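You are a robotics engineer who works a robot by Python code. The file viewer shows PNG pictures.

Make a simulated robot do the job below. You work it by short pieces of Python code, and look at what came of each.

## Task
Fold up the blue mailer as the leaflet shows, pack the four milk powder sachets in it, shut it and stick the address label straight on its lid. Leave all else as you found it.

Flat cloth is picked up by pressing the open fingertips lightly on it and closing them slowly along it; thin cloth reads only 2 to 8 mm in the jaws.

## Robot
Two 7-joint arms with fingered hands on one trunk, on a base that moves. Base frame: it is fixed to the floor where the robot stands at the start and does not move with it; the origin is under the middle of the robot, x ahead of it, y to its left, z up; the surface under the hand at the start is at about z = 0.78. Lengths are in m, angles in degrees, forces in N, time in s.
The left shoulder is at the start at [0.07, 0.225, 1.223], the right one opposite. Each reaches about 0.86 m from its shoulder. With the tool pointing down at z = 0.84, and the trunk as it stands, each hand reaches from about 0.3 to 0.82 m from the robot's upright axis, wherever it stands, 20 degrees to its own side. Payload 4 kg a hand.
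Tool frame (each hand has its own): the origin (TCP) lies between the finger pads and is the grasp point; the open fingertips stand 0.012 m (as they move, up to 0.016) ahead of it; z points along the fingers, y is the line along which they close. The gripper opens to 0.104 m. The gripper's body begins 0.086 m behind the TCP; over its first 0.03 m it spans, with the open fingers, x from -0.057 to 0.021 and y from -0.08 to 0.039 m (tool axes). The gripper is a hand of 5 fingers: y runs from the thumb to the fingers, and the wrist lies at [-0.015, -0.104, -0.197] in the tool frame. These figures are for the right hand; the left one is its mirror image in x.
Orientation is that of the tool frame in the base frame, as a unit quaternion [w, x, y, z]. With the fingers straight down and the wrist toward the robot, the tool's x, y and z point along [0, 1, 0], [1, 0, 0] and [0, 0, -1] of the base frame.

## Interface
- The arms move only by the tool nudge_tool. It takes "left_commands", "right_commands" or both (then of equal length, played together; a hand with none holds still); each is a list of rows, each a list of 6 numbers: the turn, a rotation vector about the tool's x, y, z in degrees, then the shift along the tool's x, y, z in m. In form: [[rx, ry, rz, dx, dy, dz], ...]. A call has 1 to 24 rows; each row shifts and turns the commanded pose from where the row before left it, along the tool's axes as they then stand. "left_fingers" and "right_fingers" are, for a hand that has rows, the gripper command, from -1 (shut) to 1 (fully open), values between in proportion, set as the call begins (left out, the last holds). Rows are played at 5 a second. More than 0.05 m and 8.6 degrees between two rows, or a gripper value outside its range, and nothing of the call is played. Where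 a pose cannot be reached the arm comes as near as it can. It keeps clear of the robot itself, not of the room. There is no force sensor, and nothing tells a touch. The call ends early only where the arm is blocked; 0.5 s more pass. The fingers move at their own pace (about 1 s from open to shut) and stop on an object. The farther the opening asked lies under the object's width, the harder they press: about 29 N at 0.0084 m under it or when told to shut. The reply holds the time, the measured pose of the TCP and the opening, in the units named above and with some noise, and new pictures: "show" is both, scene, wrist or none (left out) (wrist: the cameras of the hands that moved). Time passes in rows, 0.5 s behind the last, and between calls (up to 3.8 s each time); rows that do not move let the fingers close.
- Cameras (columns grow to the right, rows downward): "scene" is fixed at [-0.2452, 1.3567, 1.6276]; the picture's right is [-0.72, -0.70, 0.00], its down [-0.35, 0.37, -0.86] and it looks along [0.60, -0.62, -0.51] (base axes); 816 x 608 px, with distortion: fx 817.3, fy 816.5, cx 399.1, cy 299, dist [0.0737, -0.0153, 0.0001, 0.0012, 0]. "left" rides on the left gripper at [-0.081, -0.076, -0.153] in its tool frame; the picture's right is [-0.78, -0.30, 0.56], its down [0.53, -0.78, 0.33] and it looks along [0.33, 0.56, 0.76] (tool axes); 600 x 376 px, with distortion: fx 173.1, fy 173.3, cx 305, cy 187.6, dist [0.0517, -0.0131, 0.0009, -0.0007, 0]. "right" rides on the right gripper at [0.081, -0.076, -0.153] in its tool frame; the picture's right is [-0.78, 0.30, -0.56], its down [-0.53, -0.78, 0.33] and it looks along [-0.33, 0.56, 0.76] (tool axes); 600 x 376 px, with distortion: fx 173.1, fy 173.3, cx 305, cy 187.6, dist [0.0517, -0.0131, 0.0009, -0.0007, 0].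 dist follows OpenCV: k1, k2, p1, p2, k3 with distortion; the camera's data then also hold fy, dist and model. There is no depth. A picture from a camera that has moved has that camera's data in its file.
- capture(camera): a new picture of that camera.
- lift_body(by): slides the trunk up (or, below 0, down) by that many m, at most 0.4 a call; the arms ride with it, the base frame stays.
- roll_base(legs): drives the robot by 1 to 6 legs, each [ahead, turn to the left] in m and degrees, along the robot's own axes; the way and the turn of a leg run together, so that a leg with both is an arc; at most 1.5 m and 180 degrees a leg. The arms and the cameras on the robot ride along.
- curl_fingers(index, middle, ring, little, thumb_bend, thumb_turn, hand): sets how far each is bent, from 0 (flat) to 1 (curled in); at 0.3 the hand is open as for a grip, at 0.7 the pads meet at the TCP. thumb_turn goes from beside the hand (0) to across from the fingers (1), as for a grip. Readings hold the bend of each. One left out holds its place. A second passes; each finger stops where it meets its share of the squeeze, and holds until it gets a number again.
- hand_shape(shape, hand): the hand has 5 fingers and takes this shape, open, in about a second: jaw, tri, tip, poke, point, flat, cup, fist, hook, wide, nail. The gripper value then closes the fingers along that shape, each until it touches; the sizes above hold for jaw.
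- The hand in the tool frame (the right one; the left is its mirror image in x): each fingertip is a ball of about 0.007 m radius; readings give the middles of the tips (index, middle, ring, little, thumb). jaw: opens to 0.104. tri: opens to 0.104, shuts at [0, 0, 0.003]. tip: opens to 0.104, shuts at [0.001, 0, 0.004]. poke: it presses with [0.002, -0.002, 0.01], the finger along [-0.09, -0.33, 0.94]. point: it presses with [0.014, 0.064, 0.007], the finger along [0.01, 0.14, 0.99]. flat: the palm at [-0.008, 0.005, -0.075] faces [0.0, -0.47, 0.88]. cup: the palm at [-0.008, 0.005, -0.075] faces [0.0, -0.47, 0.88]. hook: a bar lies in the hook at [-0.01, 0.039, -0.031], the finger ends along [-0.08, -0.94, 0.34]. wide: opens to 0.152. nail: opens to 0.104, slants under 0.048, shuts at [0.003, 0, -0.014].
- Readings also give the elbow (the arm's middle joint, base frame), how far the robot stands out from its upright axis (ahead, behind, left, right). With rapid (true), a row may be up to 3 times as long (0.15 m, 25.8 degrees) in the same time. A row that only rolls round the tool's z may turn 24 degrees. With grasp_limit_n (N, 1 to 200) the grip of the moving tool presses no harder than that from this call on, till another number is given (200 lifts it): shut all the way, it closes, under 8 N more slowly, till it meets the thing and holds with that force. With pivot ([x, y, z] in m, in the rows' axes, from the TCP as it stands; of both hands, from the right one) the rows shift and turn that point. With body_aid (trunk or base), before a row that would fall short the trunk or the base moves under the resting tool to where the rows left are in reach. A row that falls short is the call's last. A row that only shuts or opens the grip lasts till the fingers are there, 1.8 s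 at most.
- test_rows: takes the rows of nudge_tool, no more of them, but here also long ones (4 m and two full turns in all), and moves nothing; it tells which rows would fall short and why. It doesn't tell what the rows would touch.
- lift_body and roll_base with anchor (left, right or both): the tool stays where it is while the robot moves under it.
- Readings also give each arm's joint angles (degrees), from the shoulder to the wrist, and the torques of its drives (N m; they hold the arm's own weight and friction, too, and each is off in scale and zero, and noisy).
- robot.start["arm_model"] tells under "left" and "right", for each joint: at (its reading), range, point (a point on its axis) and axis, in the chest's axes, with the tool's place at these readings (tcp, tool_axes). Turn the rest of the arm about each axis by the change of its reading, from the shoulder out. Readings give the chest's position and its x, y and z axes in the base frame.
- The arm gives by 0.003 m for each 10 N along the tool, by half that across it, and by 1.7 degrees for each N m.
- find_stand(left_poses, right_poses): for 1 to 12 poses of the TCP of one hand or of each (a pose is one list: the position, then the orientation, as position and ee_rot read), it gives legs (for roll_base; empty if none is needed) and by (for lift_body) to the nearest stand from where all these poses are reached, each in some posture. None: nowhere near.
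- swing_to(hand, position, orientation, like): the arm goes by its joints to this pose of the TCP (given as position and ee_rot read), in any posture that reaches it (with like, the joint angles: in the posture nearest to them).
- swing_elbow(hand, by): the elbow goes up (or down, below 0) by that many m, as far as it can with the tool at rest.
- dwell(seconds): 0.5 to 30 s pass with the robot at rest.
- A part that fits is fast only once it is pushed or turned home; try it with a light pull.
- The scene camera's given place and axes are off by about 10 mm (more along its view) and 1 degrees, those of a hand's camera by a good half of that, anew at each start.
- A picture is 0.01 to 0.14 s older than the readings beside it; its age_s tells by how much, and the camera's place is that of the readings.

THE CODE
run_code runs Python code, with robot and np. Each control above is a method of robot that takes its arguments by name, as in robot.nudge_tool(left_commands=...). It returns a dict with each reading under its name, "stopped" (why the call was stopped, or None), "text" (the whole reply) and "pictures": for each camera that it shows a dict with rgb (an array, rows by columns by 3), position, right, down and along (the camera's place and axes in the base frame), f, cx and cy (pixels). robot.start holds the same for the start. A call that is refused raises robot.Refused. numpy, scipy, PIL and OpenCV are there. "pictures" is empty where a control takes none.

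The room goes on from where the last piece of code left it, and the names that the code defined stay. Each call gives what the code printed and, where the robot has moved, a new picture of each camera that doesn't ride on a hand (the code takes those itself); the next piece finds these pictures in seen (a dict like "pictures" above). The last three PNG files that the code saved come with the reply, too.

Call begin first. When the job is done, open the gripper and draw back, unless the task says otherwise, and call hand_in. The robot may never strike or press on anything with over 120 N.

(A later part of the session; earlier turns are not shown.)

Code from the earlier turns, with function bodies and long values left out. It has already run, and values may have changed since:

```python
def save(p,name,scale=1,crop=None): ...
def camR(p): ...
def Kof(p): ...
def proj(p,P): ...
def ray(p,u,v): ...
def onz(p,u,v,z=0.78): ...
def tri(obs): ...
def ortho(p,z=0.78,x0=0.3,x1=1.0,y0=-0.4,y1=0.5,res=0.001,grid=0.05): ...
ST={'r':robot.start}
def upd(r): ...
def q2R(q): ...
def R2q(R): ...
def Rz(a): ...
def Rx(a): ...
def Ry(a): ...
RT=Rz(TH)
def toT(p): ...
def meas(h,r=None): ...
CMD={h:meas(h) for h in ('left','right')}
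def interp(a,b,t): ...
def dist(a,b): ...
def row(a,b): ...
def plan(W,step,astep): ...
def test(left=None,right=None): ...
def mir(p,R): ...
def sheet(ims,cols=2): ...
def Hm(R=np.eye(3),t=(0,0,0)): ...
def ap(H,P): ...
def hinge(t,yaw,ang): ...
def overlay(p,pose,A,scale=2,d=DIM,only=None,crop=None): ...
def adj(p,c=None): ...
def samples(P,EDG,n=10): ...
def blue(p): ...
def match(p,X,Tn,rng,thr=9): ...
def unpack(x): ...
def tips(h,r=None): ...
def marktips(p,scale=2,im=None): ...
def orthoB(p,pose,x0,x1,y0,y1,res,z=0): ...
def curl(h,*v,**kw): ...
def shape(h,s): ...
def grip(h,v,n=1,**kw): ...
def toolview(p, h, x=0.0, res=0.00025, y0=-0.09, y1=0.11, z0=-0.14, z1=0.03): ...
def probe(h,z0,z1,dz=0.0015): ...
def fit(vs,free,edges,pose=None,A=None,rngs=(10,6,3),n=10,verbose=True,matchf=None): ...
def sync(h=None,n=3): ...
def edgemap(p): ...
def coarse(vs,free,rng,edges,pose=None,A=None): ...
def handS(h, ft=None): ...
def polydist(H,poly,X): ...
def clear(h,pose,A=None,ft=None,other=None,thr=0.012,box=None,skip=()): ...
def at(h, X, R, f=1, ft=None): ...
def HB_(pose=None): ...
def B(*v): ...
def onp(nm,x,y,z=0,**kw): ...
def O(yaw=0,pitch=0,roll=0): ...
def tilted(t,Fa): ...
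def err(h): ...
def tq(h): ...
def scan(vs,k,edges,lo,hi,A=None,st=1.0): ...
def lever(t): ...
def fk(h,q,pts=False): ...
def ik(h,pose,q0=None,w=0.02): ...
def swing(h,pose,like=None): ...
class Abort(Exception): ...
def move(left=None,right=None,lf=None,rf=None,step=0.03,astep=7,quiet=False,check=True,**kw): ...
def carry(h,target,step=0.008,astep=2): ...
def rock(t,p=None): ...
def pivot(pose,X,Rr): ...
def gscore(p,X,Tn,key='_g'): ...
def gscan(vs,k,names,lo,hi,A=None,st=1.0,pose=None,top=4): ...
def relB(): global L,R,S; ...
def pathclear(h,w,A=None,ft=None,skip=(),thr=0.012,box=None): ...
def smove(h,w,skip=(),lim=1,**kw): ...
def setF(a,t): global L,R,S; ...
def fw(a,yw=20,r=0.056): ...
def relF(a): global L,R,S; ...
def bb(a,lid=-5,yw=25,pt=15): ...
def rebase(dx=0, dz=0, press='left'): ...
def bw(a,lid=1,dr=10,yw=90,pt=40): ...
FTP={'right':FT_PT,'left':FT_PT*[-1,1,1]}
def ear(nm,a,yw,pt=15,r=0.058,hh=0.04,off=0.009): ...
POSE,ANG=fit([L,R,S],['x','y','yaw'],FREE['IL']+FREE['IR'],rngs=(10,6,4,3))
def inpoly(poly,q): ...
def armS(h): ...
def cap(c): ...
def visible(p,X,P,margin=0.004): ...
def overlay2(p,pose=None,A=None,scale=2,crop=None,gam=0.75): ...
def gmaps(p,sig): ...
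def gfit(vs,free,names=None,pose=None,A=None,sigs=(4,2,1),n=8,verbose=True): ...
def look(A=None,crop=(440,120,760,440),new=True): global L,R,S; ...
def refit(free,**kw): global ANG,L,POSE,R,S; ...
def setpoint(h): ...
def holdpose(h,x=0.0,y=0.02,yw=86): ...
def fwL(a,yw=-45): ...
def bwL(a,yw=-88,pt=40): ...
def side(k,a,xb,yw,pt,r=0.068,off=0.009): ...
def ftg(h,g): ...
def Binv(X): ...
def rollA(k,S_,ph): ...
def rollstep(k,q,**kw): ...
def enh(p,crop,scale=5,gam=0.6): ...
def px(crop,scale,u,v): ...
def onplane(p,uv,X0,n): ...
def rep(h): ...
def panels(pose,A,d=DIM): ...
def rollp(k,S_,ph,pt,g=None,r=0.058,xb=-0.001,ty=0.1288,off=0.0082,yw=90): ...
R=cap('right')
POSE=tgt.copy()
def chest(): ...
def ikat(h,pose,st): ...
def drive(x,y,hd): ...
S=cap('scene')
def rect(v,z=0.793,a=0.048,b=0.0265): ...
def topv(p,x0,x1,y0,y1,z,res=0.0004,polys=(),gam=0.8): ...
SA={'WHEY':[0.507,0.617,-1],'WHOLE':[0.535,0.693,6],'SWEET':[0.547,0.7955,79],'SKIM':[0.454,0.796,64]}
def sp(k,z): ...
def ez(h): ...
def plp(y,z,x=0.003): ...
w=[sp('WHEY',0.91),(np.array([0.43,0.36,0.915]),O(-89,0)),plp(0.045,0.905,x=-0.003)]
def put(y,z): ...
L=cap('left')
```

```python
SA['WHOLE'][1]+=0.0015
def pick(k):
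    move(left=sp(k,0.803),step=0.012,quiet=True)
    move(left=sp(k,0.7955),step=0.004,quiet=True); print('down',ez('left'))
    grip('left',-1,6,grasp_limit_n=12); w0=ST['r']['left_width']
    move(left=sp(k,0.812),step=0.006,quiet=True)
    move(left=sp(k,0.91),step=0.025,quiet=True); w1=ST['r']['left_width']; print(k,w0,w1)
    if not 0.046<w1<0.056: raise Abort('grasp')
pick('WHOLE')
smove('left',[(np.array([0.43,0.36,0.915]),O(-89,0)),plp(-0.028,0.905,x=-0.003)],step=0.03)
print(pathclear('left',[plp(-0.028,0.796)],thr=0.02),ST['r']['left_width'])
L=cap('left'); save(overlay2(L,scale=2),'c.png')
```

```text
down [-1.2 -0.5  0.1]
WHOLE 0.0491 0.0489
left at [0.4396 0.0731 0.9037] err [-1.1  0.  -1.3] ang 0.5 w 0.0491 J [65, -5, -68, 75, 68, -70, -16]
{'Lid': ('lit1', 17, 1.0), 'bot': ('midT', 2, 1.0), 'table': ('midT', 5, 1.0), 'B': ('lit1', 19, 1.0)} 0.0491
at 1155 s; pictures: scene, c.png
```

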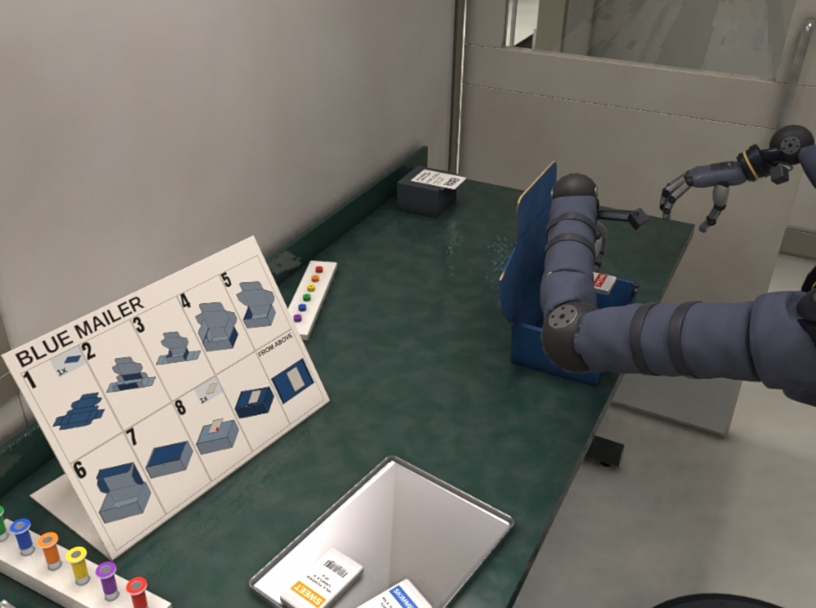

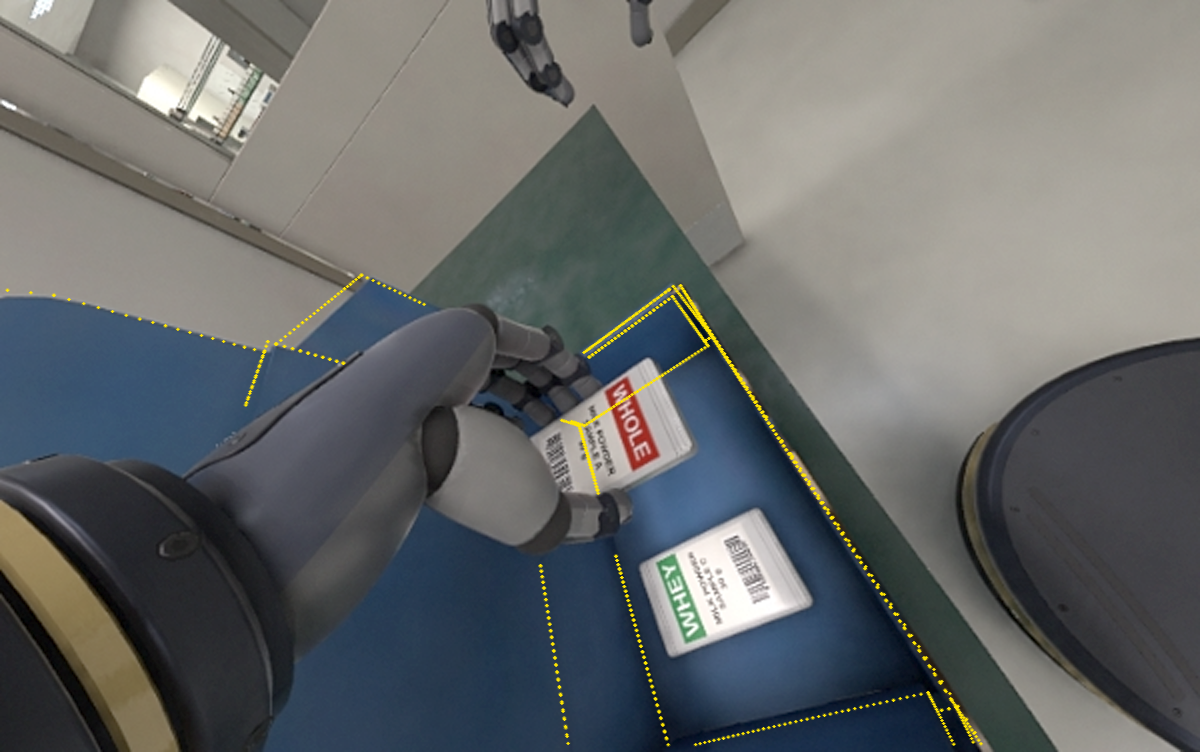

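```python
put(-0.034,0.7940)
L=cap('left'); save(L,'c.png',2)
smove('left',[(np.array([0.43,0.36,0.915]),O(-80,0)),sp('SWEET',0.90)],step=0.035,quiet=True)
move(left=sp('SWEET',0.83),lf=0.2,step=0.025)
L=cap('left'); save(topv(L,0.39,0.63,0.70,0.90,0.796,res=0.0003,polys=[rect(v,0.796) for v in SA.values()]),'a.png')
```

```text
put [ 1.1 -0.9  1.9] 0.0491
left at [0.5464 0.794  0.8288] err [-0.6 -1.5 -1.2] ang 0.4 w 0.0615 J [64, 76, -81, 79, 94, -36, -11]
at 1168 s; pictures: scene, c.png, a.png
```

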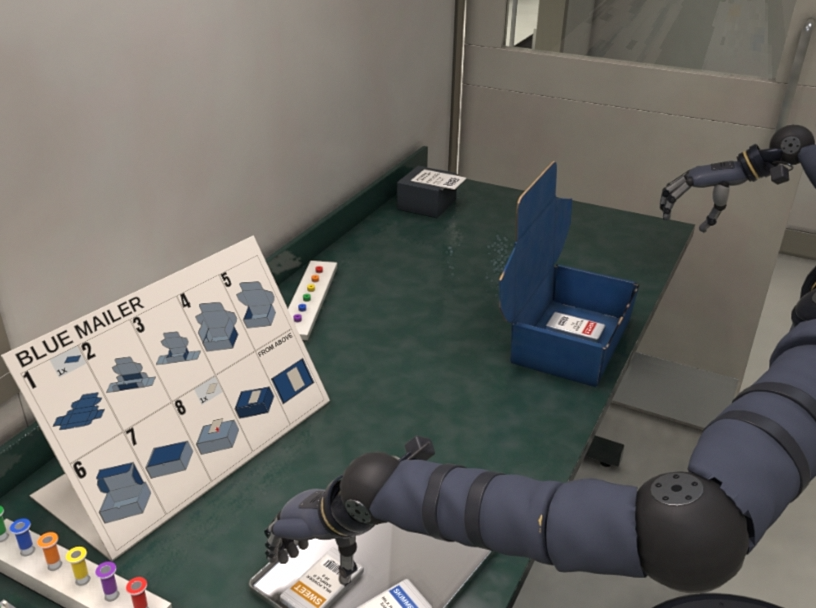

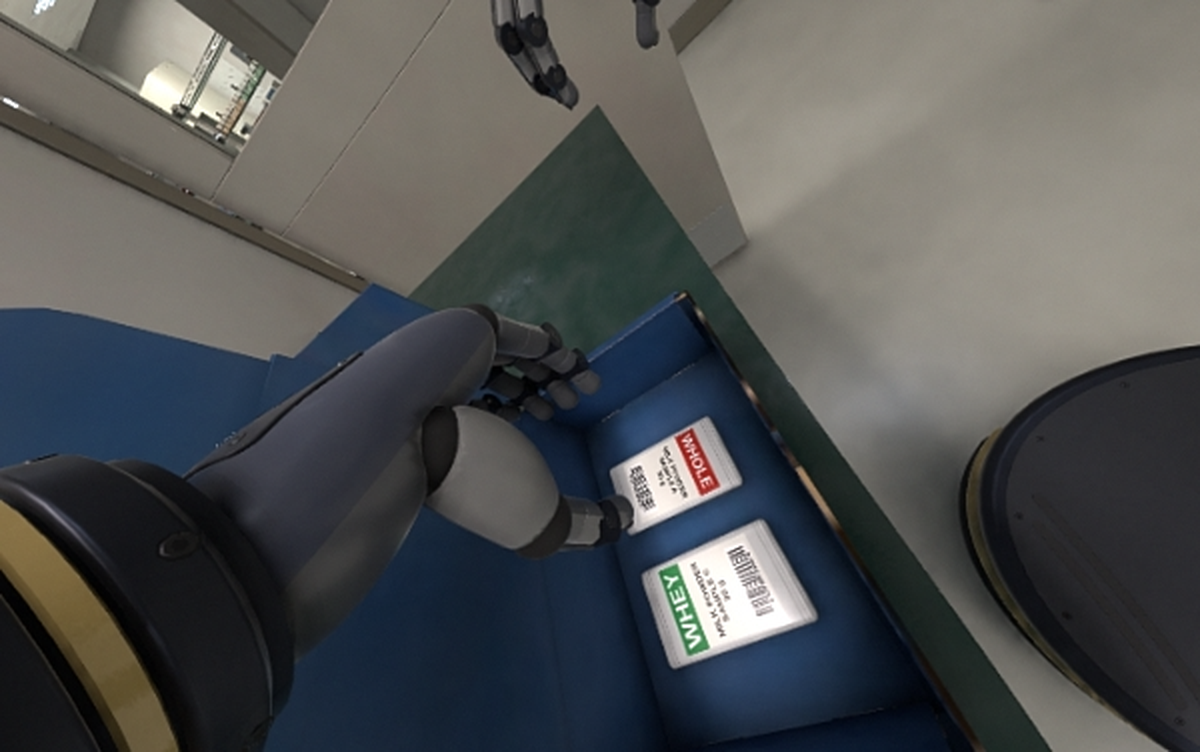

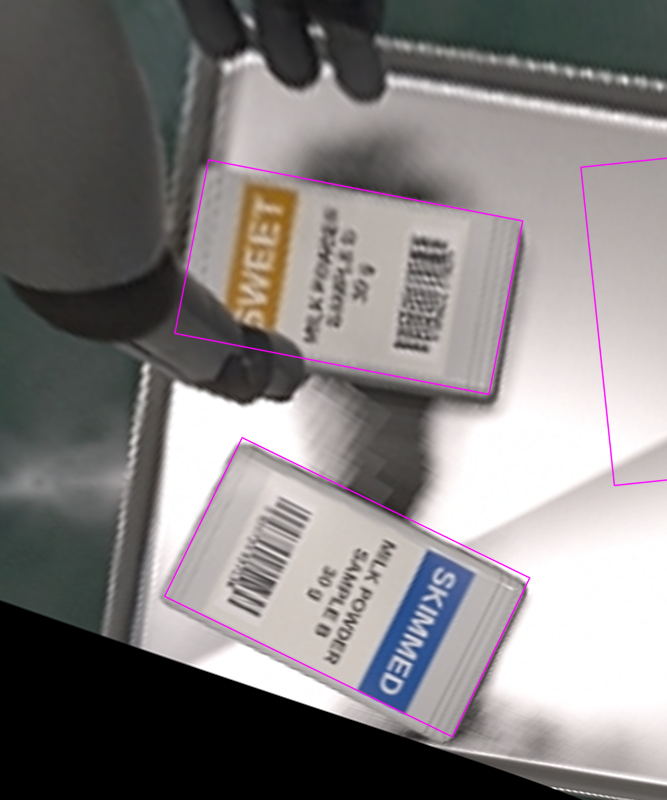

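```python
SA['SWEET']=[0.5455,0.793,79]
pick('SWEET')
smove('left',[(np.array([0.43,0.40,0.92]),O(-80,0)),plp(0.045,0.905,x=-0.003)],step=0.03)
L=cap('left'); save(L,'b.png',2); print(ST['r']['left_width'])
```

```text
down [1.1 0.1 0.5]
SWEET 0.0504 0.0502
left at [0.4407 0.1447 0.902 ] err [ 1.8 -1.4 -3. ] ang 0.5 w 0.0491 J [77, 11, -84, 88, 84, -57, -12]
0.0491
at 1178 s; pictures: scene, b.png
```

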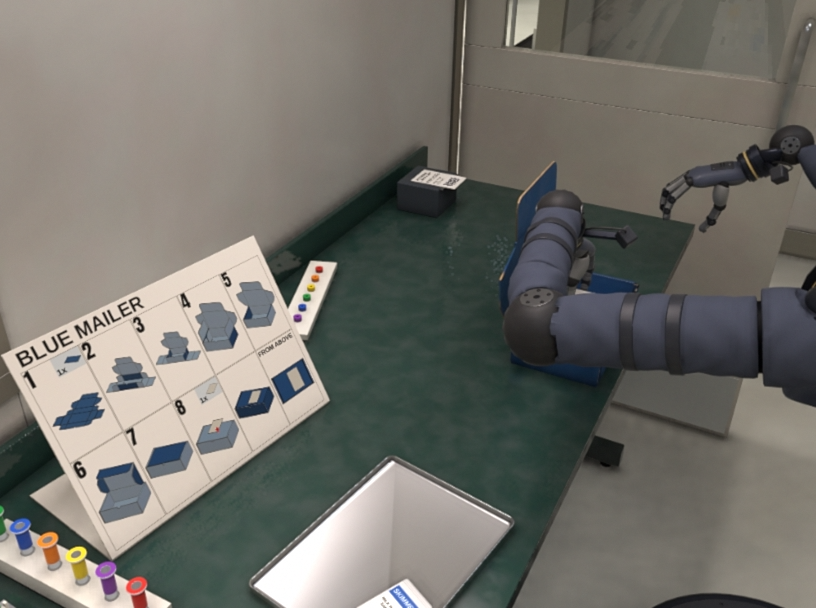

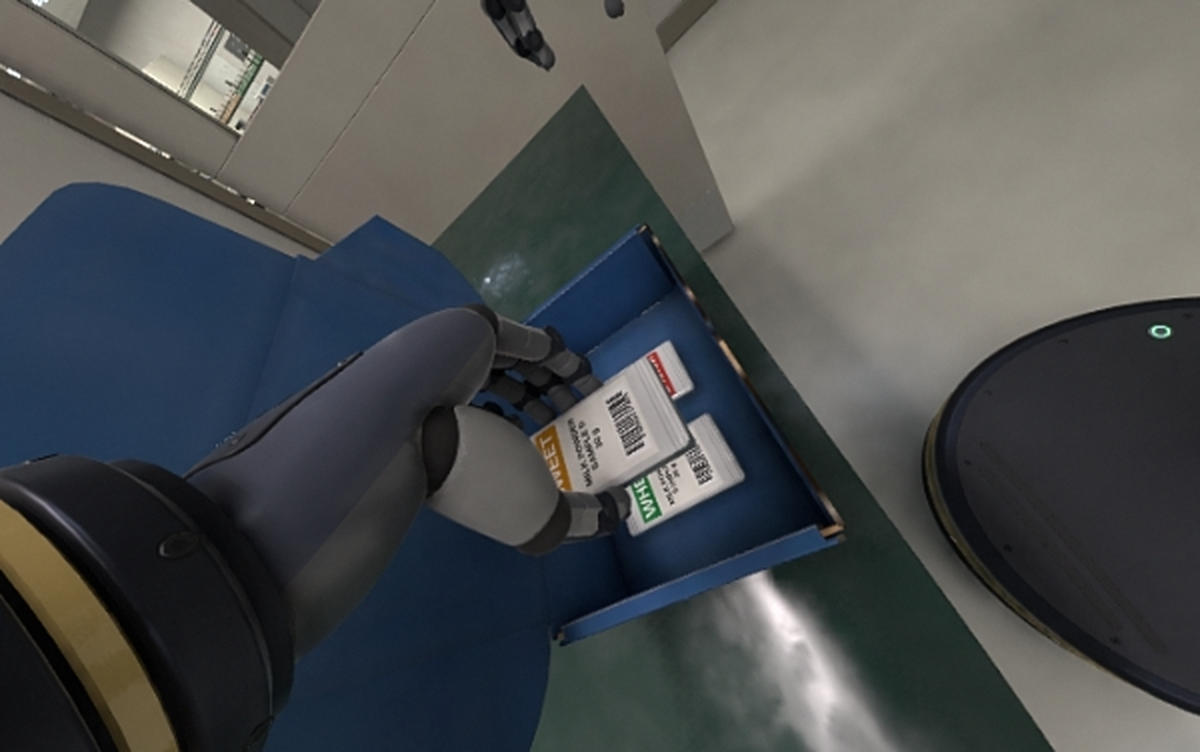

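```python
print(RT.T@np.array(ST['r']['left_elbow']))
upd(robot.swing_elbow(hand='left',by=-0.08)); sync('left'); print(RT.T@np.array(ST['r']['left_elbow']),ST['r']['left_width'])
put(0.045,0.8065)
L=cap('left'); save(L,'c.png',2)
SA['SKIM']=[0.4535,0.7965,64]
smove('left',[(np.array([0.43,0.36,0.915]),O(-80,0)),sp('SKIM',0.90)],step=0.035,quiet=True)
move(left=sp('SKIM',0.83),lf=0.17,step=0.025)
L=cap('left'); save(topv(L,0.37,0.55,0.70,0.90,0.796,res=0.0003,polys=[rect(SA['SKIM'],0.796)]),'a.png'); print(np.round(tips('left'),4))
```

```text
[0.3742 0.5481 1.0887]
[0.3462 0.5275 1.0084] 0.0491
put [ 0.2 -1.5  0.7] 0.0496
left at [0.4508 0.796  0.8296] err [-2.7 -0.5 -0.4] ang 0.4 w 0.0606 J [21, 91, -46, 91, 115, -33, -40]
[[0.4814 0.7749 0.825 ]
 [0.4888 0.79   0.8254]
 [0.4967 0.8034 0.8298]
 [0.5055 0.817  0.8405]
 [0.4162 0.8121 0.8265]]
at 1192 s; pictures: scene, c.png, a.png
```

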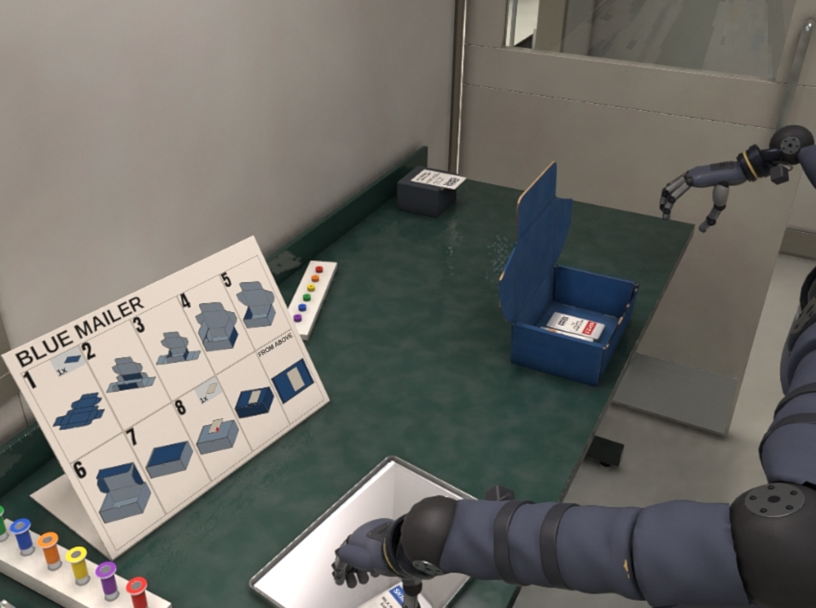

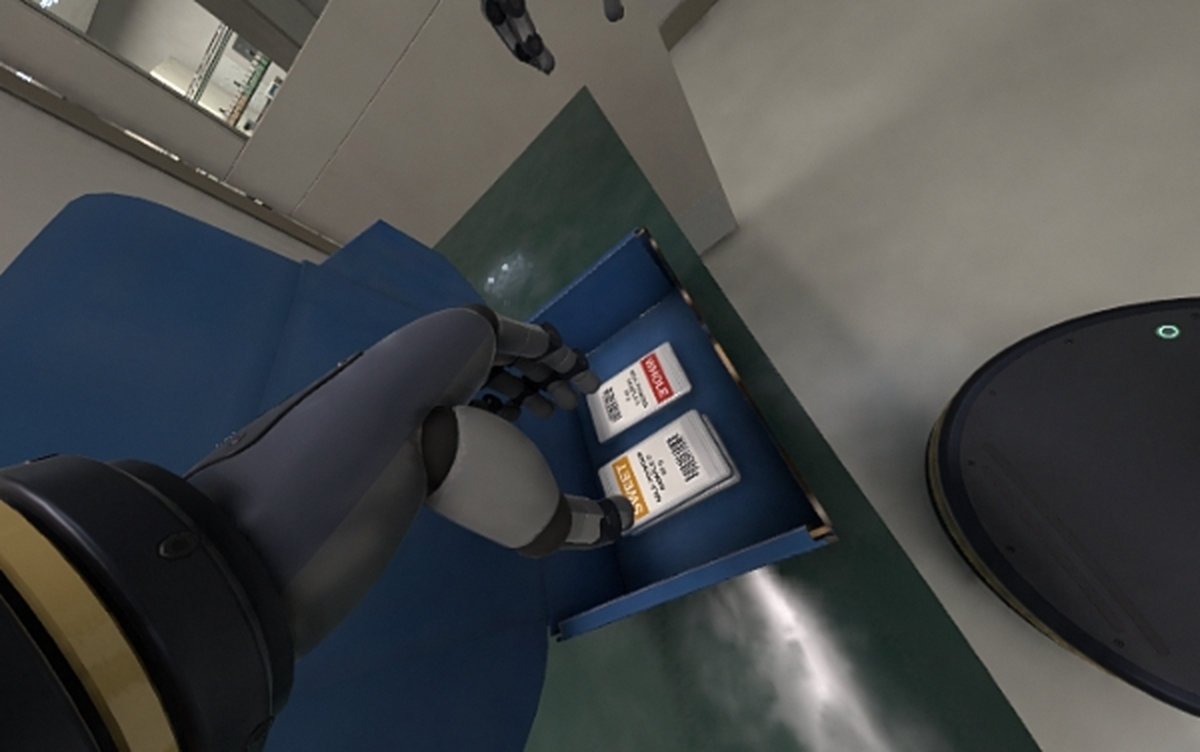

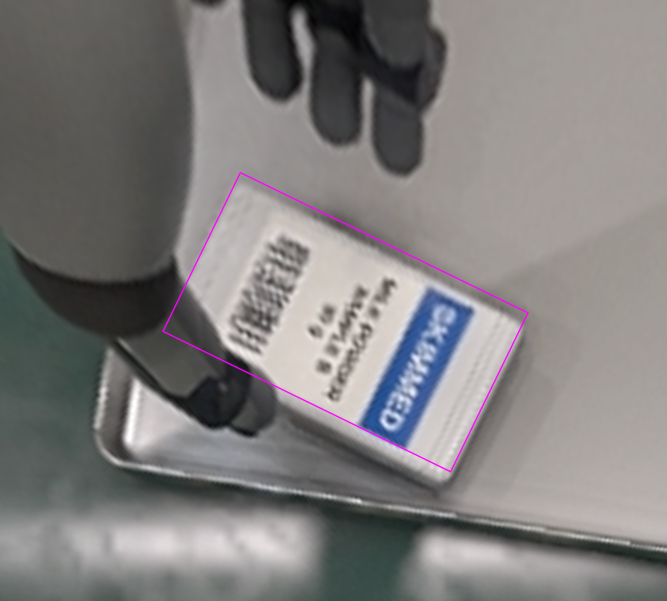

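```python
pick('SKIM')
upd(robot.swing_elbow(hand='left',by=-0.08)); sync('left')
smove('left',[(np.array([0.43,0.42,0.92]),O(-80,0)),plp(-0.034,0.905,x=-0.003)],step=0.03)
print(ST['r']['left_width'])
if ST['r']['left_width']>0.046: put(-0.034,0.8065)
L=cap('left'); save(L,'c.png',2)
```

```text
down [-2.5  0.6  0.1]
SKIM 0.0493 0.0492
left at [0.4366 0.0666 0.9052] err [-4.2 -0.4  0.2] ang 0.4 w 0.0492 J [94, -4, -106, 75, 106, -39, -13]
0.0492
put [-3.8 -1.2  1. ] 0.049
at 1215 s; pictures: scene, c.png
```

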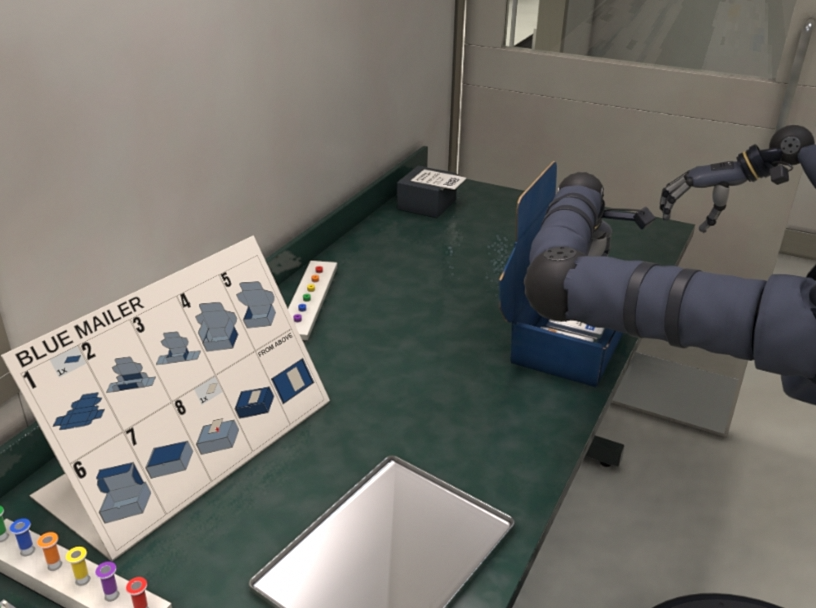

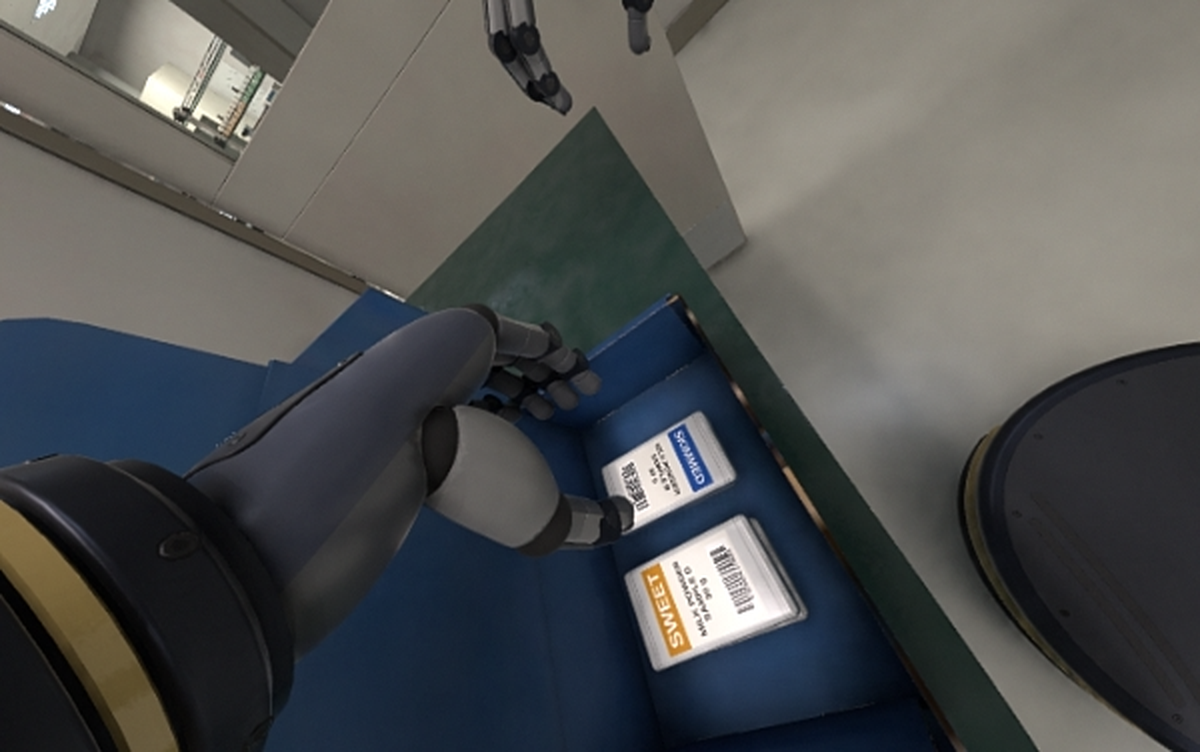

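```python
def dust(k,a,yw,pt=38,r=0.05,al=0.09,off=0.009):
    h='left' if k=='L' else 'right'; s=1 if k=='L' else -1
    return at(h,onp('D'+k,r,-s*al,-off,**{'D'+k:a}),O(POSE[3]-s*yw,pt),0,FTP[h])
def tpin(h,y=0.0,x=0.016,dz=0):
    s=1 if h=='left' else -1
    return (onp('T',x,y,0)+[0,0,dz],O(POSE[3]-s*4,-(90-ANG['B']-ANG['Lid']-ANG['T'])*0))
DP=[(-14,92),(5,92),(30,88),(55,82),(80,75),(102,66),(122,58)]
hp=tpin('left',0.0); print(hp[0],clear('left',hp,ft=ftg('left',-1),thr=0.02))
for a,yw in DP:
    p=dust('R',a,yw); print(a,np.round(p[0],3),clear('right',p,dict(ANG,DR=max(a,0)),FTP['right'],other=(hp,ftg('left',-1)),thr=0.015))
for st in [(-0.03,0.10,1.25,0),(0.02,0.10,1.25,0),(-0.03,0.10,1.32,0),(0.02,0.10,1.32,0)]:
    print(st,ikat('left',hp,st),ikat('left',tpin('left',0,dz=0.08),st))
    for a,yw in DP[::2]: print('   ',a,ikat('right',dust('R',a,yw),st))
```

```text
[0.5329 0.1033 1.0297] {'Lid': ('idxT', 6), 'T': ('idxT', -1)}
-14 [ 0.569 -0.114  0.872] {'DR': ('idx2', 12)}
5 [ 0.553 -0.118  0.872] {'DR': ('idxT', 1)}
30 [ 0.527 -0.117  0.874] {'DR': ('idxT', 1)}
55 [ 0.502 -0.107  0.875] {'DR': ('idxT', 1)}
80 [ 0.482 -0.089  0.875] {'DR': ('idxT', 1)}
102 [ 0.469 -0.068  0.875] {'DR': ('idxT', 1)}
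122 [ 0.464 -0.049  0.875] {'DR': ('idxT', 1)}
(-0.03, 0.1, 1.25, 0) ([48, 3, -42, 101, 11, -105, 42], 0.0) ([62, 5, -44, 100, 23, -112, 48], 0.0)
    -14 ([60, 19, -28, 7, 105, -99, -118], 6.3)
    30 ([39, 28, -21, 44, 109, -94, -101], 0.0)
    80 ([17, 34, -16, 77, 112, -71, -87], 0.0)
    122 ([4, 38, -19, 98, 106, -42, -74], 0.0)
(0.02, 0.1, 1.25, 0) ([44, 4, -44, 111, 9, -112, 45], 0.0) ([70, 14, -57, 110, 38, -112, 66], 0.0)
    -14 ([41, 27, -21, 41, 107, -97, -103], 0.0)
    30 ([27, 34, -19, 62, 113, -89, -96], 0.0)
    80 ([7, 38, -12, 89, 113, -68, -86], 0.0)
    122 ([-7, 37, -11, 107, 102, -43, -73], 0.0)
(-0.03, 0.1, 1.32, 0) ([40, 5, -44, 98, 7, -96, 42], 0.0) ([49, 3, -41, 101, 11, -107, 42], 0.0)
    -14 ([55, 18, -37, 7, 113, -90, -125], 21.6)
    30 ([51, 19, -26, 7, 105, -97, -124], 1.3)
    80 ([19, 30, -18, 63, 113, -73, -99], 0.0)
    122 ([5, 34, -23, 85, 115, -42, -91], 0.0)
(0.02, 0.1, 1.32, 0) ([37, 7, -47, 109, 6, -102, 47], 0.0) ([49, 7, -48, 111, 16, -112, 51], 0.0)
    -14 ([52, 19, -30, 7, 107, -98, -126], 3.4)
    30 ([30, 28, -21, 45, 110, -91, -109], 0.0)
    80 ([9, 34, -16, 76, 114, -69, -98], 0.0)
    122 ([-5, 35, -18, 94, 113, -41, -91], 0.0)
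at 1215 s; pictures: none, as the robot has not moved
```

```python
smove('left',[(np.array([0.42,0.15,0.92]),O(-85,0)),(np.array([0.40,0.40,0.95]),O(-60,10)),(np.array([0.42,0.56,0.95]),O(-25,15))],step=0.035)
upd(robot.swing_elbow(hand='left',by=-0.2)); sync()
upd(robot.lift_body(by=0.25)); sync()
print(meas('left')[0],meas('right')[0],RT.T@np.array(ST['r']['left_elbow']),RT.T@np.array(ST['r']['right_elbow']),ST['r']['left_joint angles'])
drive(0.03,0.10,0)
print(meas('left')[0],meas('right')[0])
```

```text
left at [0.419  0.5599 0.9492] err [-1.  -0.1 -0.8] ang 0.4 w 0.0591 J [72, 93, -85, 138, 50, -35, 40]
[0.4179 0.56   1.2008] [ 0.3264 -0.188   1.1815] [0.0625 0.849  1.3932] [-0.0928 -0.1665  1.2246] [123.0, 94.6, -133.2, 138.0, 52.6, -38.2, 36.2]
[[0, -72.08570482561217], [0.20460343456586794, 0], [0, 74.22327523115848]]
[0.034  0.0987 1.4116 1.6511] 
[0.4597 0.3923 1.1997] [ 0.4183 -0.3599  1.1822]
at 1237 s; pictures: scene
```

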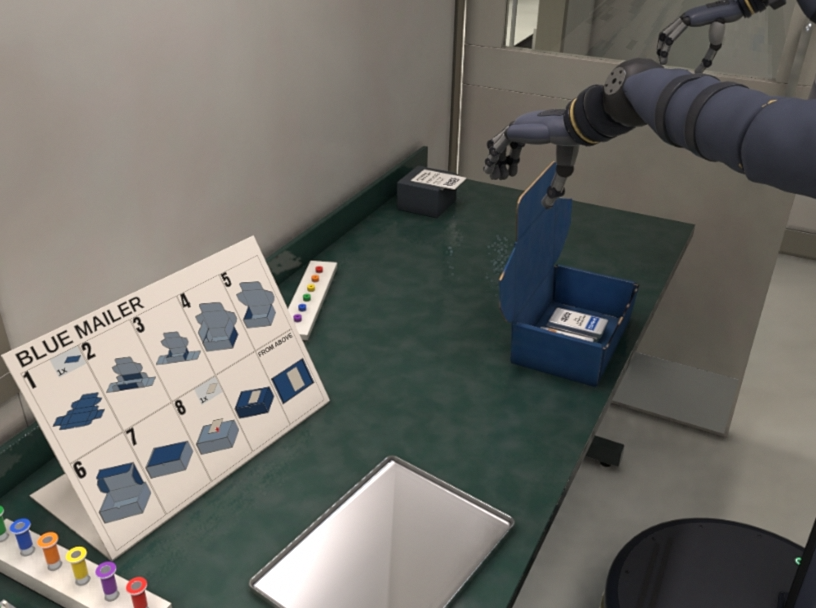

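```python
pl_=(np.array([0.56,0.38,1.20]),O(-25,12)); print(ik('left',pl_))
swing('left',pl_)
print(ST['r']['right_joint angles'])
upd(robot.lift_body(by=-0.13)); sync()
print(chest(),meas('left')[0],meas('right')[0],RT.T@np.array(ST['r']['left_elbow']),RT.T@np.array(ST['r']['right_elbow']))
setpoint('right')
w=[(np.array([0.50,-0.25,0.98]),O(70,30))]
smove('right',w,step=0.035)
refit(['x','y','yaw','B','Lid','DR','DL'],sigs=(3,1.5))
save(overlay2(L,scale=2),'b.png');save(overlay2(R,scale=2),'c.png')
```

```text
(array([ 23.0329,  48.0476,  -9.1199, 117.841 ,  56.9534, -73.3496,   4.2059]), 0.007556168857886614)
swing left [0.5607 0.38   1.1999] [23.4, 49.9, -10.8, 118.0, 57.5, -71.6, 5.5]
[-35.5, 44.3, 55.4, 122.1, 82.0, -66.8, -22.5]
[0.0332 0.0988 1.2798 1.6583] [0.559  0.3798 1.0711] [ 0.4182 -0.3608  1.0523] [0.1914 0.5819 1.0925] [-0.0021 -0.3695  1.0928]
right at [ 0.4991 -0.2493  0.9802] err [-0.9  0.7  0.2] ang 0.4 w 0.0508 J [2, 48, 11, 87, 113, -83, -78]
gfit 2.94 {'x': 0.4434, 'y': 0.1, 'yaw': 1.4, 'B': 87.1, 'Lid': -0.8, 'DR': 10.2, 'DL': 1.1}
at 1252 s; pictures: scene, b.png, c.png
```

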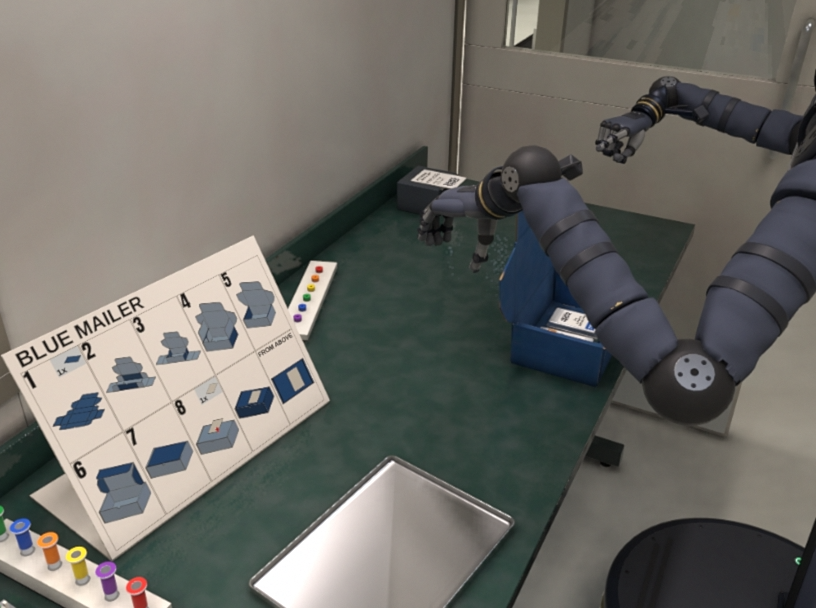

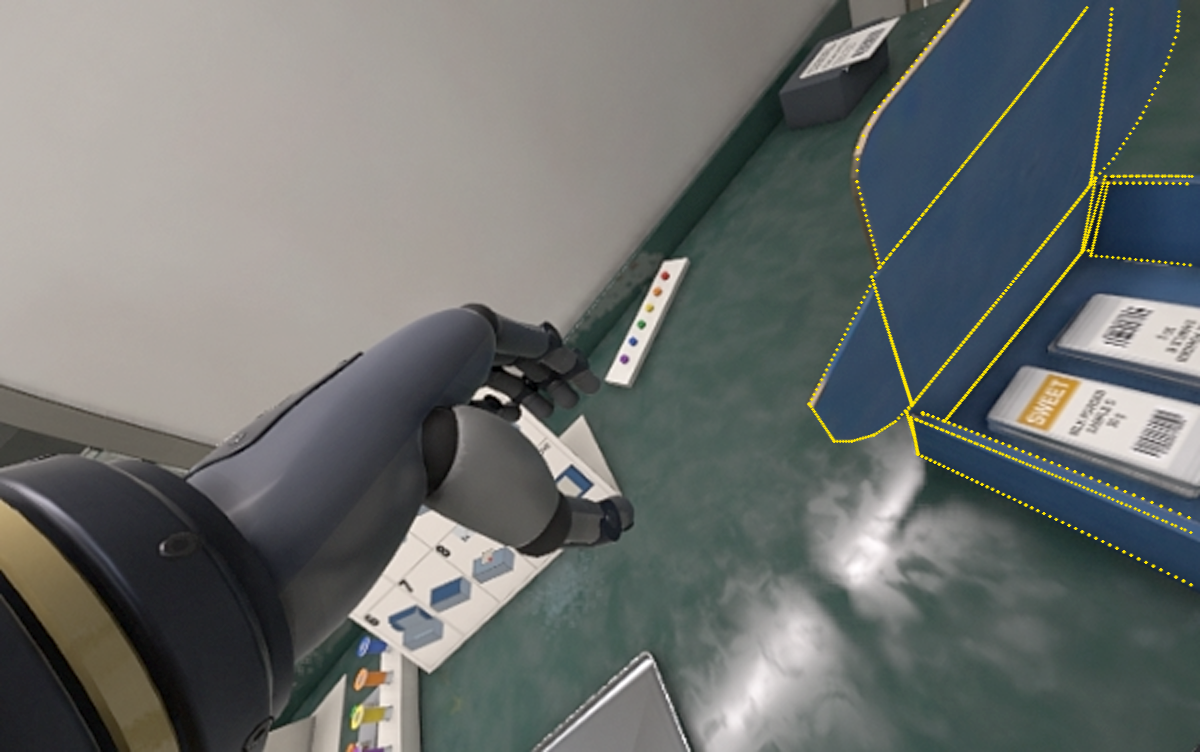

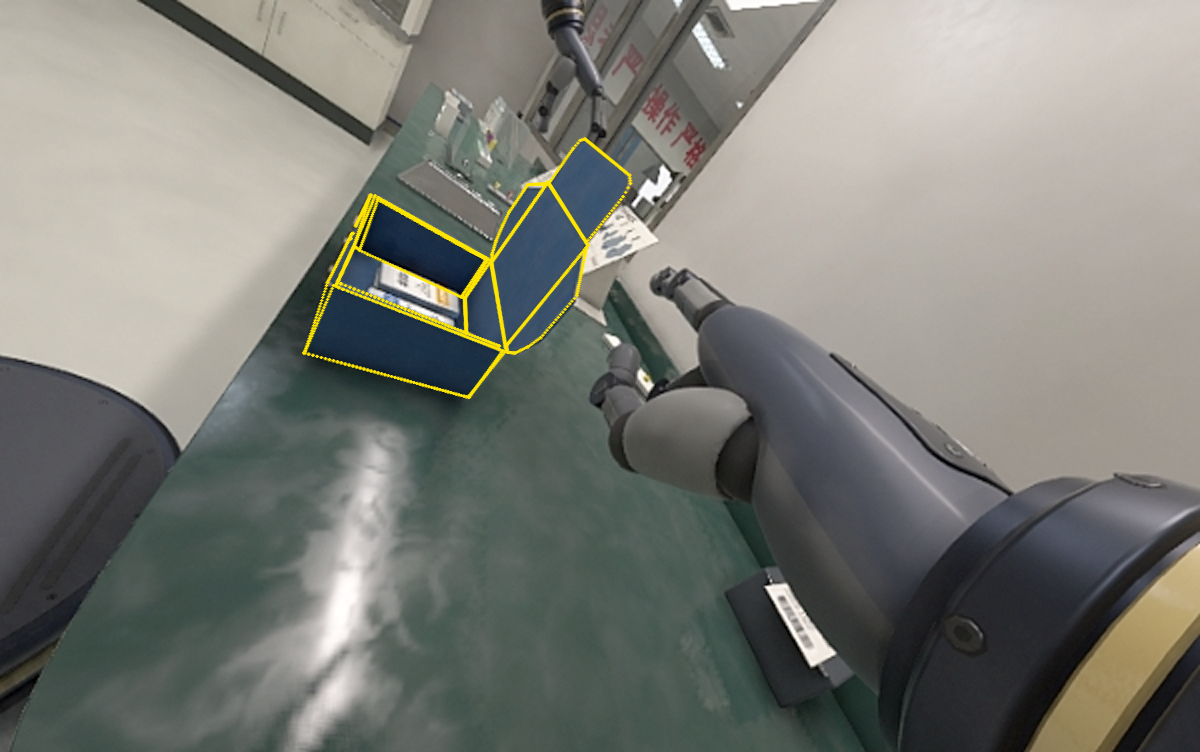

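```python
def tpin(h,y=0.0,x=0.018,dz=0,pt=7):
    s=1 if h=='left' else -1
    return (onp('T',x,y,0)+[0,0,dz],O(POSE[3]-s*4,pt))
hp=tpin('left',-0.005)
w=[(np.array([0.55,0.30,1.115]),O(-12,12)),(hp[0]+[0,0,0.082],hp[1]),hp]
print(pathclear('left',w,thr=0.02))
smove('left',w,step=0.025,lf=-0.1)
L=cap('left'); save(overlay2(L,scale=2),'a.png')
grip('left',-1,5,grasp_limit_n=200); print(ST['r']['left_width'],ez('left'))
move(left=(hp[0]+[0,0,-0.0035],hp[1]),step=0.002); print(tq('left'))
refit(['x','y','yaw','Lid','T','DR'],sigs=(3,1.5))
save(overlay2(L,scale=2),'b.png');save(overlay2(R,scale=2),'c.png')
```

```text
{'T': ('palm', 16, 1.0)}
left at [0.5354 0.0976 1.0307] err [-0.3  0.4 -0.9] ang 0.3 w 0.0469 J [54, 15, -66, 114, 17, -101, 67]
0.0 [ 0.   0.1 -1. ]
left at [0.5357 0.0984 1.0296] err [0.  1.1 1.5] ang 0.3 w 0.0 J [54, 15, -66, 114, 16, -101, 67]
[11.06 -1.33  4.58  2.13 -0.36  0.02  0.11]
gfit 2.19 {'x': 0.4295, 'y': 0.0921, 'yaw': 2.6, 'Lid': 4.1, 'T': -19.9, 'DR': -25.0}
at 1259 s; pictures: scene, a.png, b.png, c.png
```

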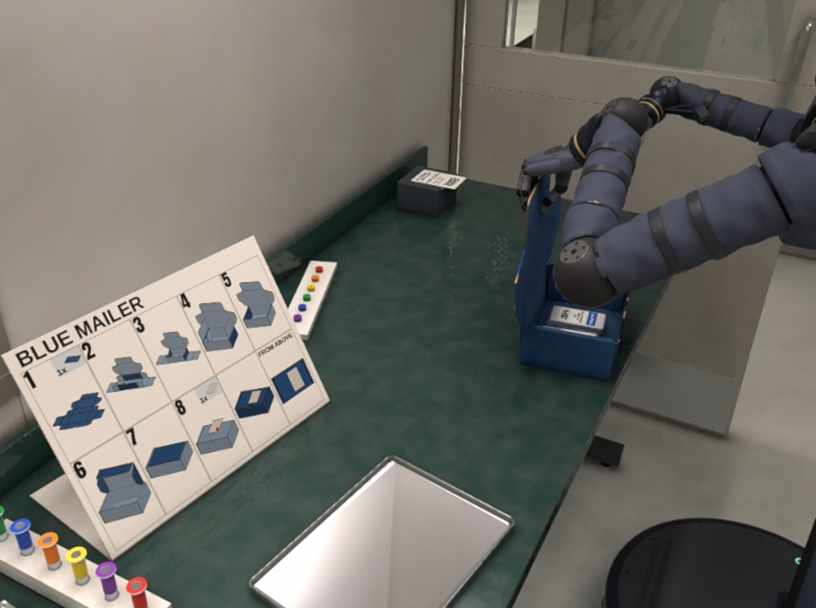

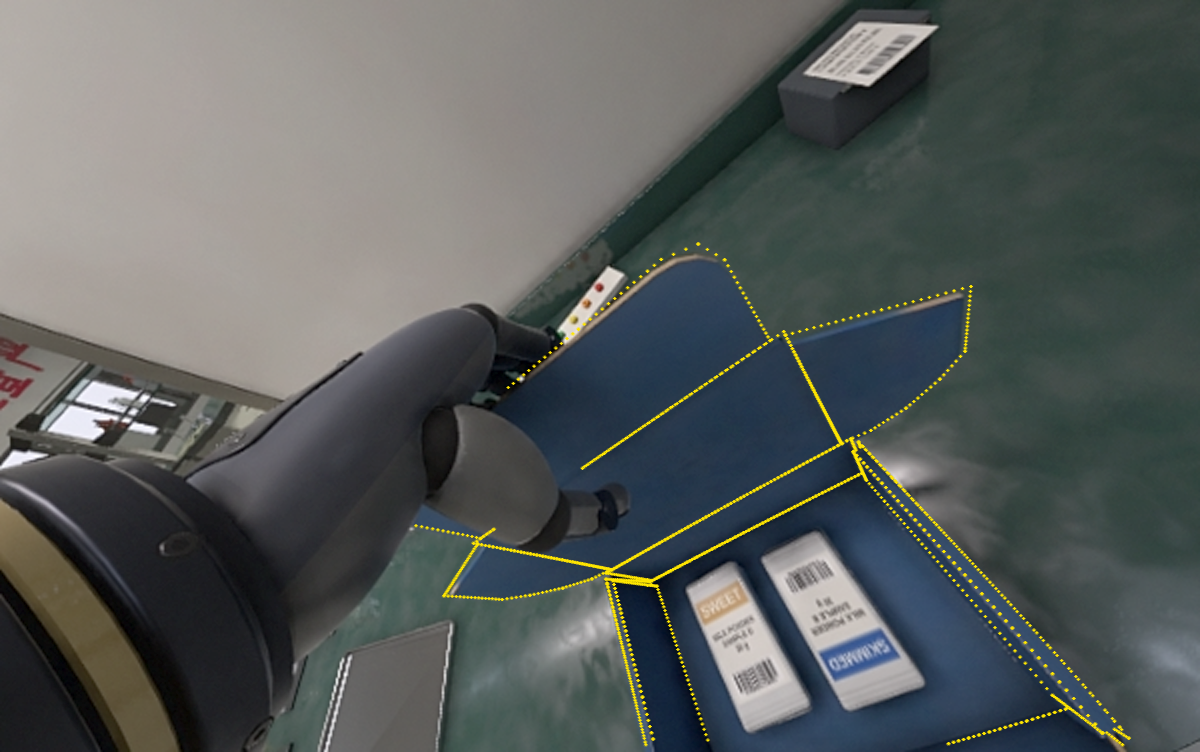

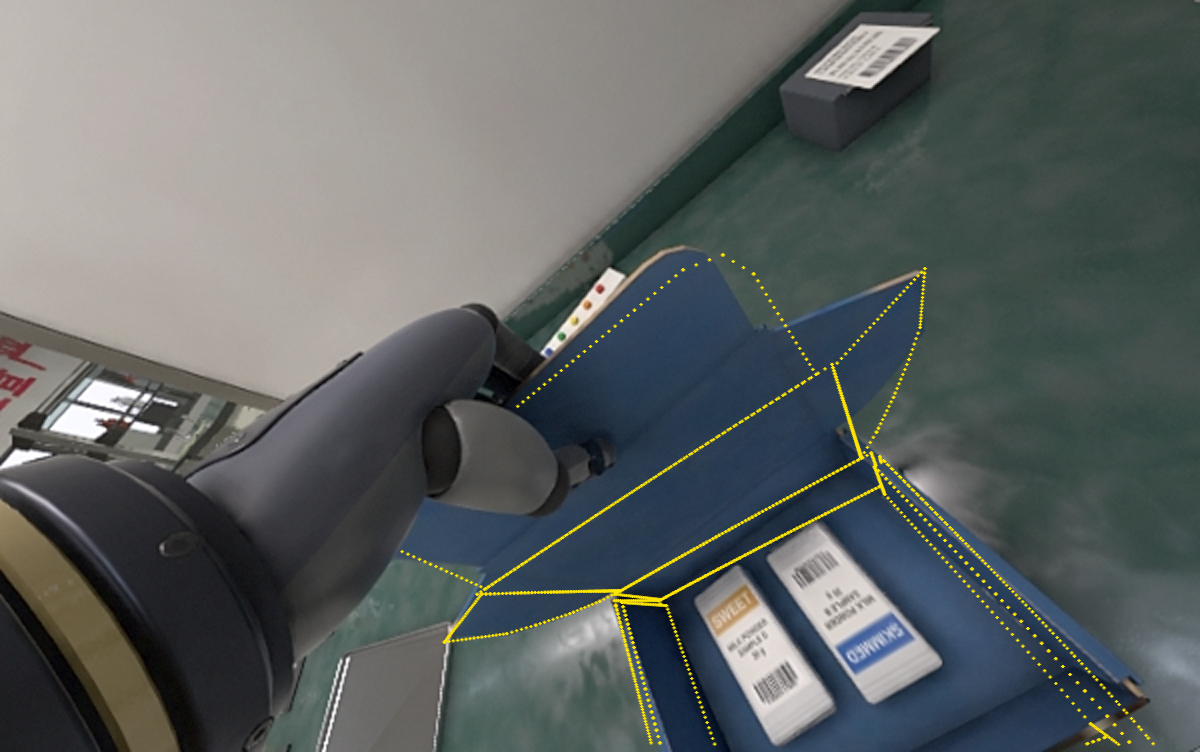

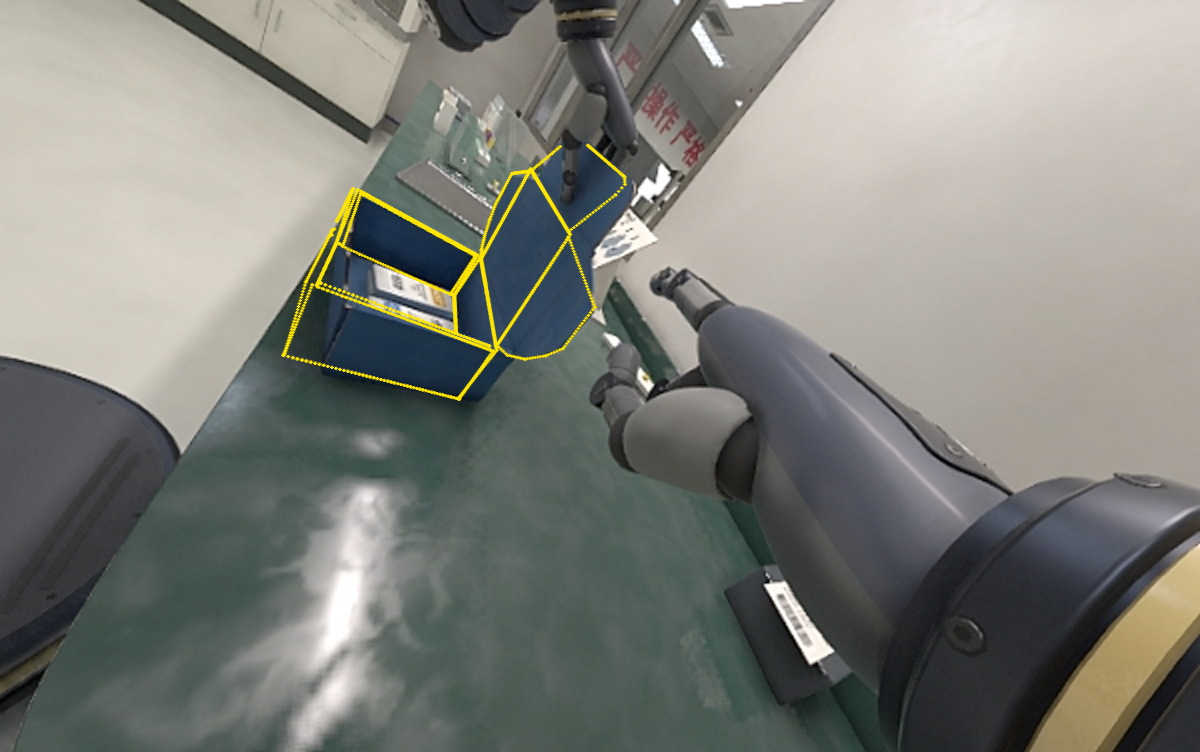

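```python
ANG.update(Lid=-0.8,T=0,DR=9,DL=1); POSE=np.array([0.444,0.087,0.782,9.4])
POSE,ANG=gfit([L,R,S],['x','y','yaw'],sigs=(4,2,1.5))
save(overlay2(L,scale=2),'a.png')
d=POSE[3]-0.0
p,R_=CMD['left']
move(left=(p+[0,0,0.0035],R_),step=0.002,quiet=True)
move(left=(p+[0,0,0.0035],Rz(-d)@R_),astep=1.5,quiet=True)
move(left=(p,Rz(-d)@R_),step=0.002)
POSE=np.array([0.4434,0.098,0.782,1.0])
refit(['x','y','yaw'],sigs=(4,2,1.5))
save(overlay2(L,scale=2),'b.png');save(overlay2(R,scale=2),'c.png')
```

```text
gfit 2.83 {'x': 0.443, 'y': 0.088, 'yaw': 9.0}
left at [0.5369 0.0959 1.0296] err [ 1.2 -1.3  1.5] ang 0.4 w 0.0 J [54, 18, -65, 115, 21, -94, 60]
gfit 2.88 {'x': 0.4433, 'y': 0.091, 'yaw': 6.4}
at 1262 s; pictures: scene, a.png, b.png, c.png
```

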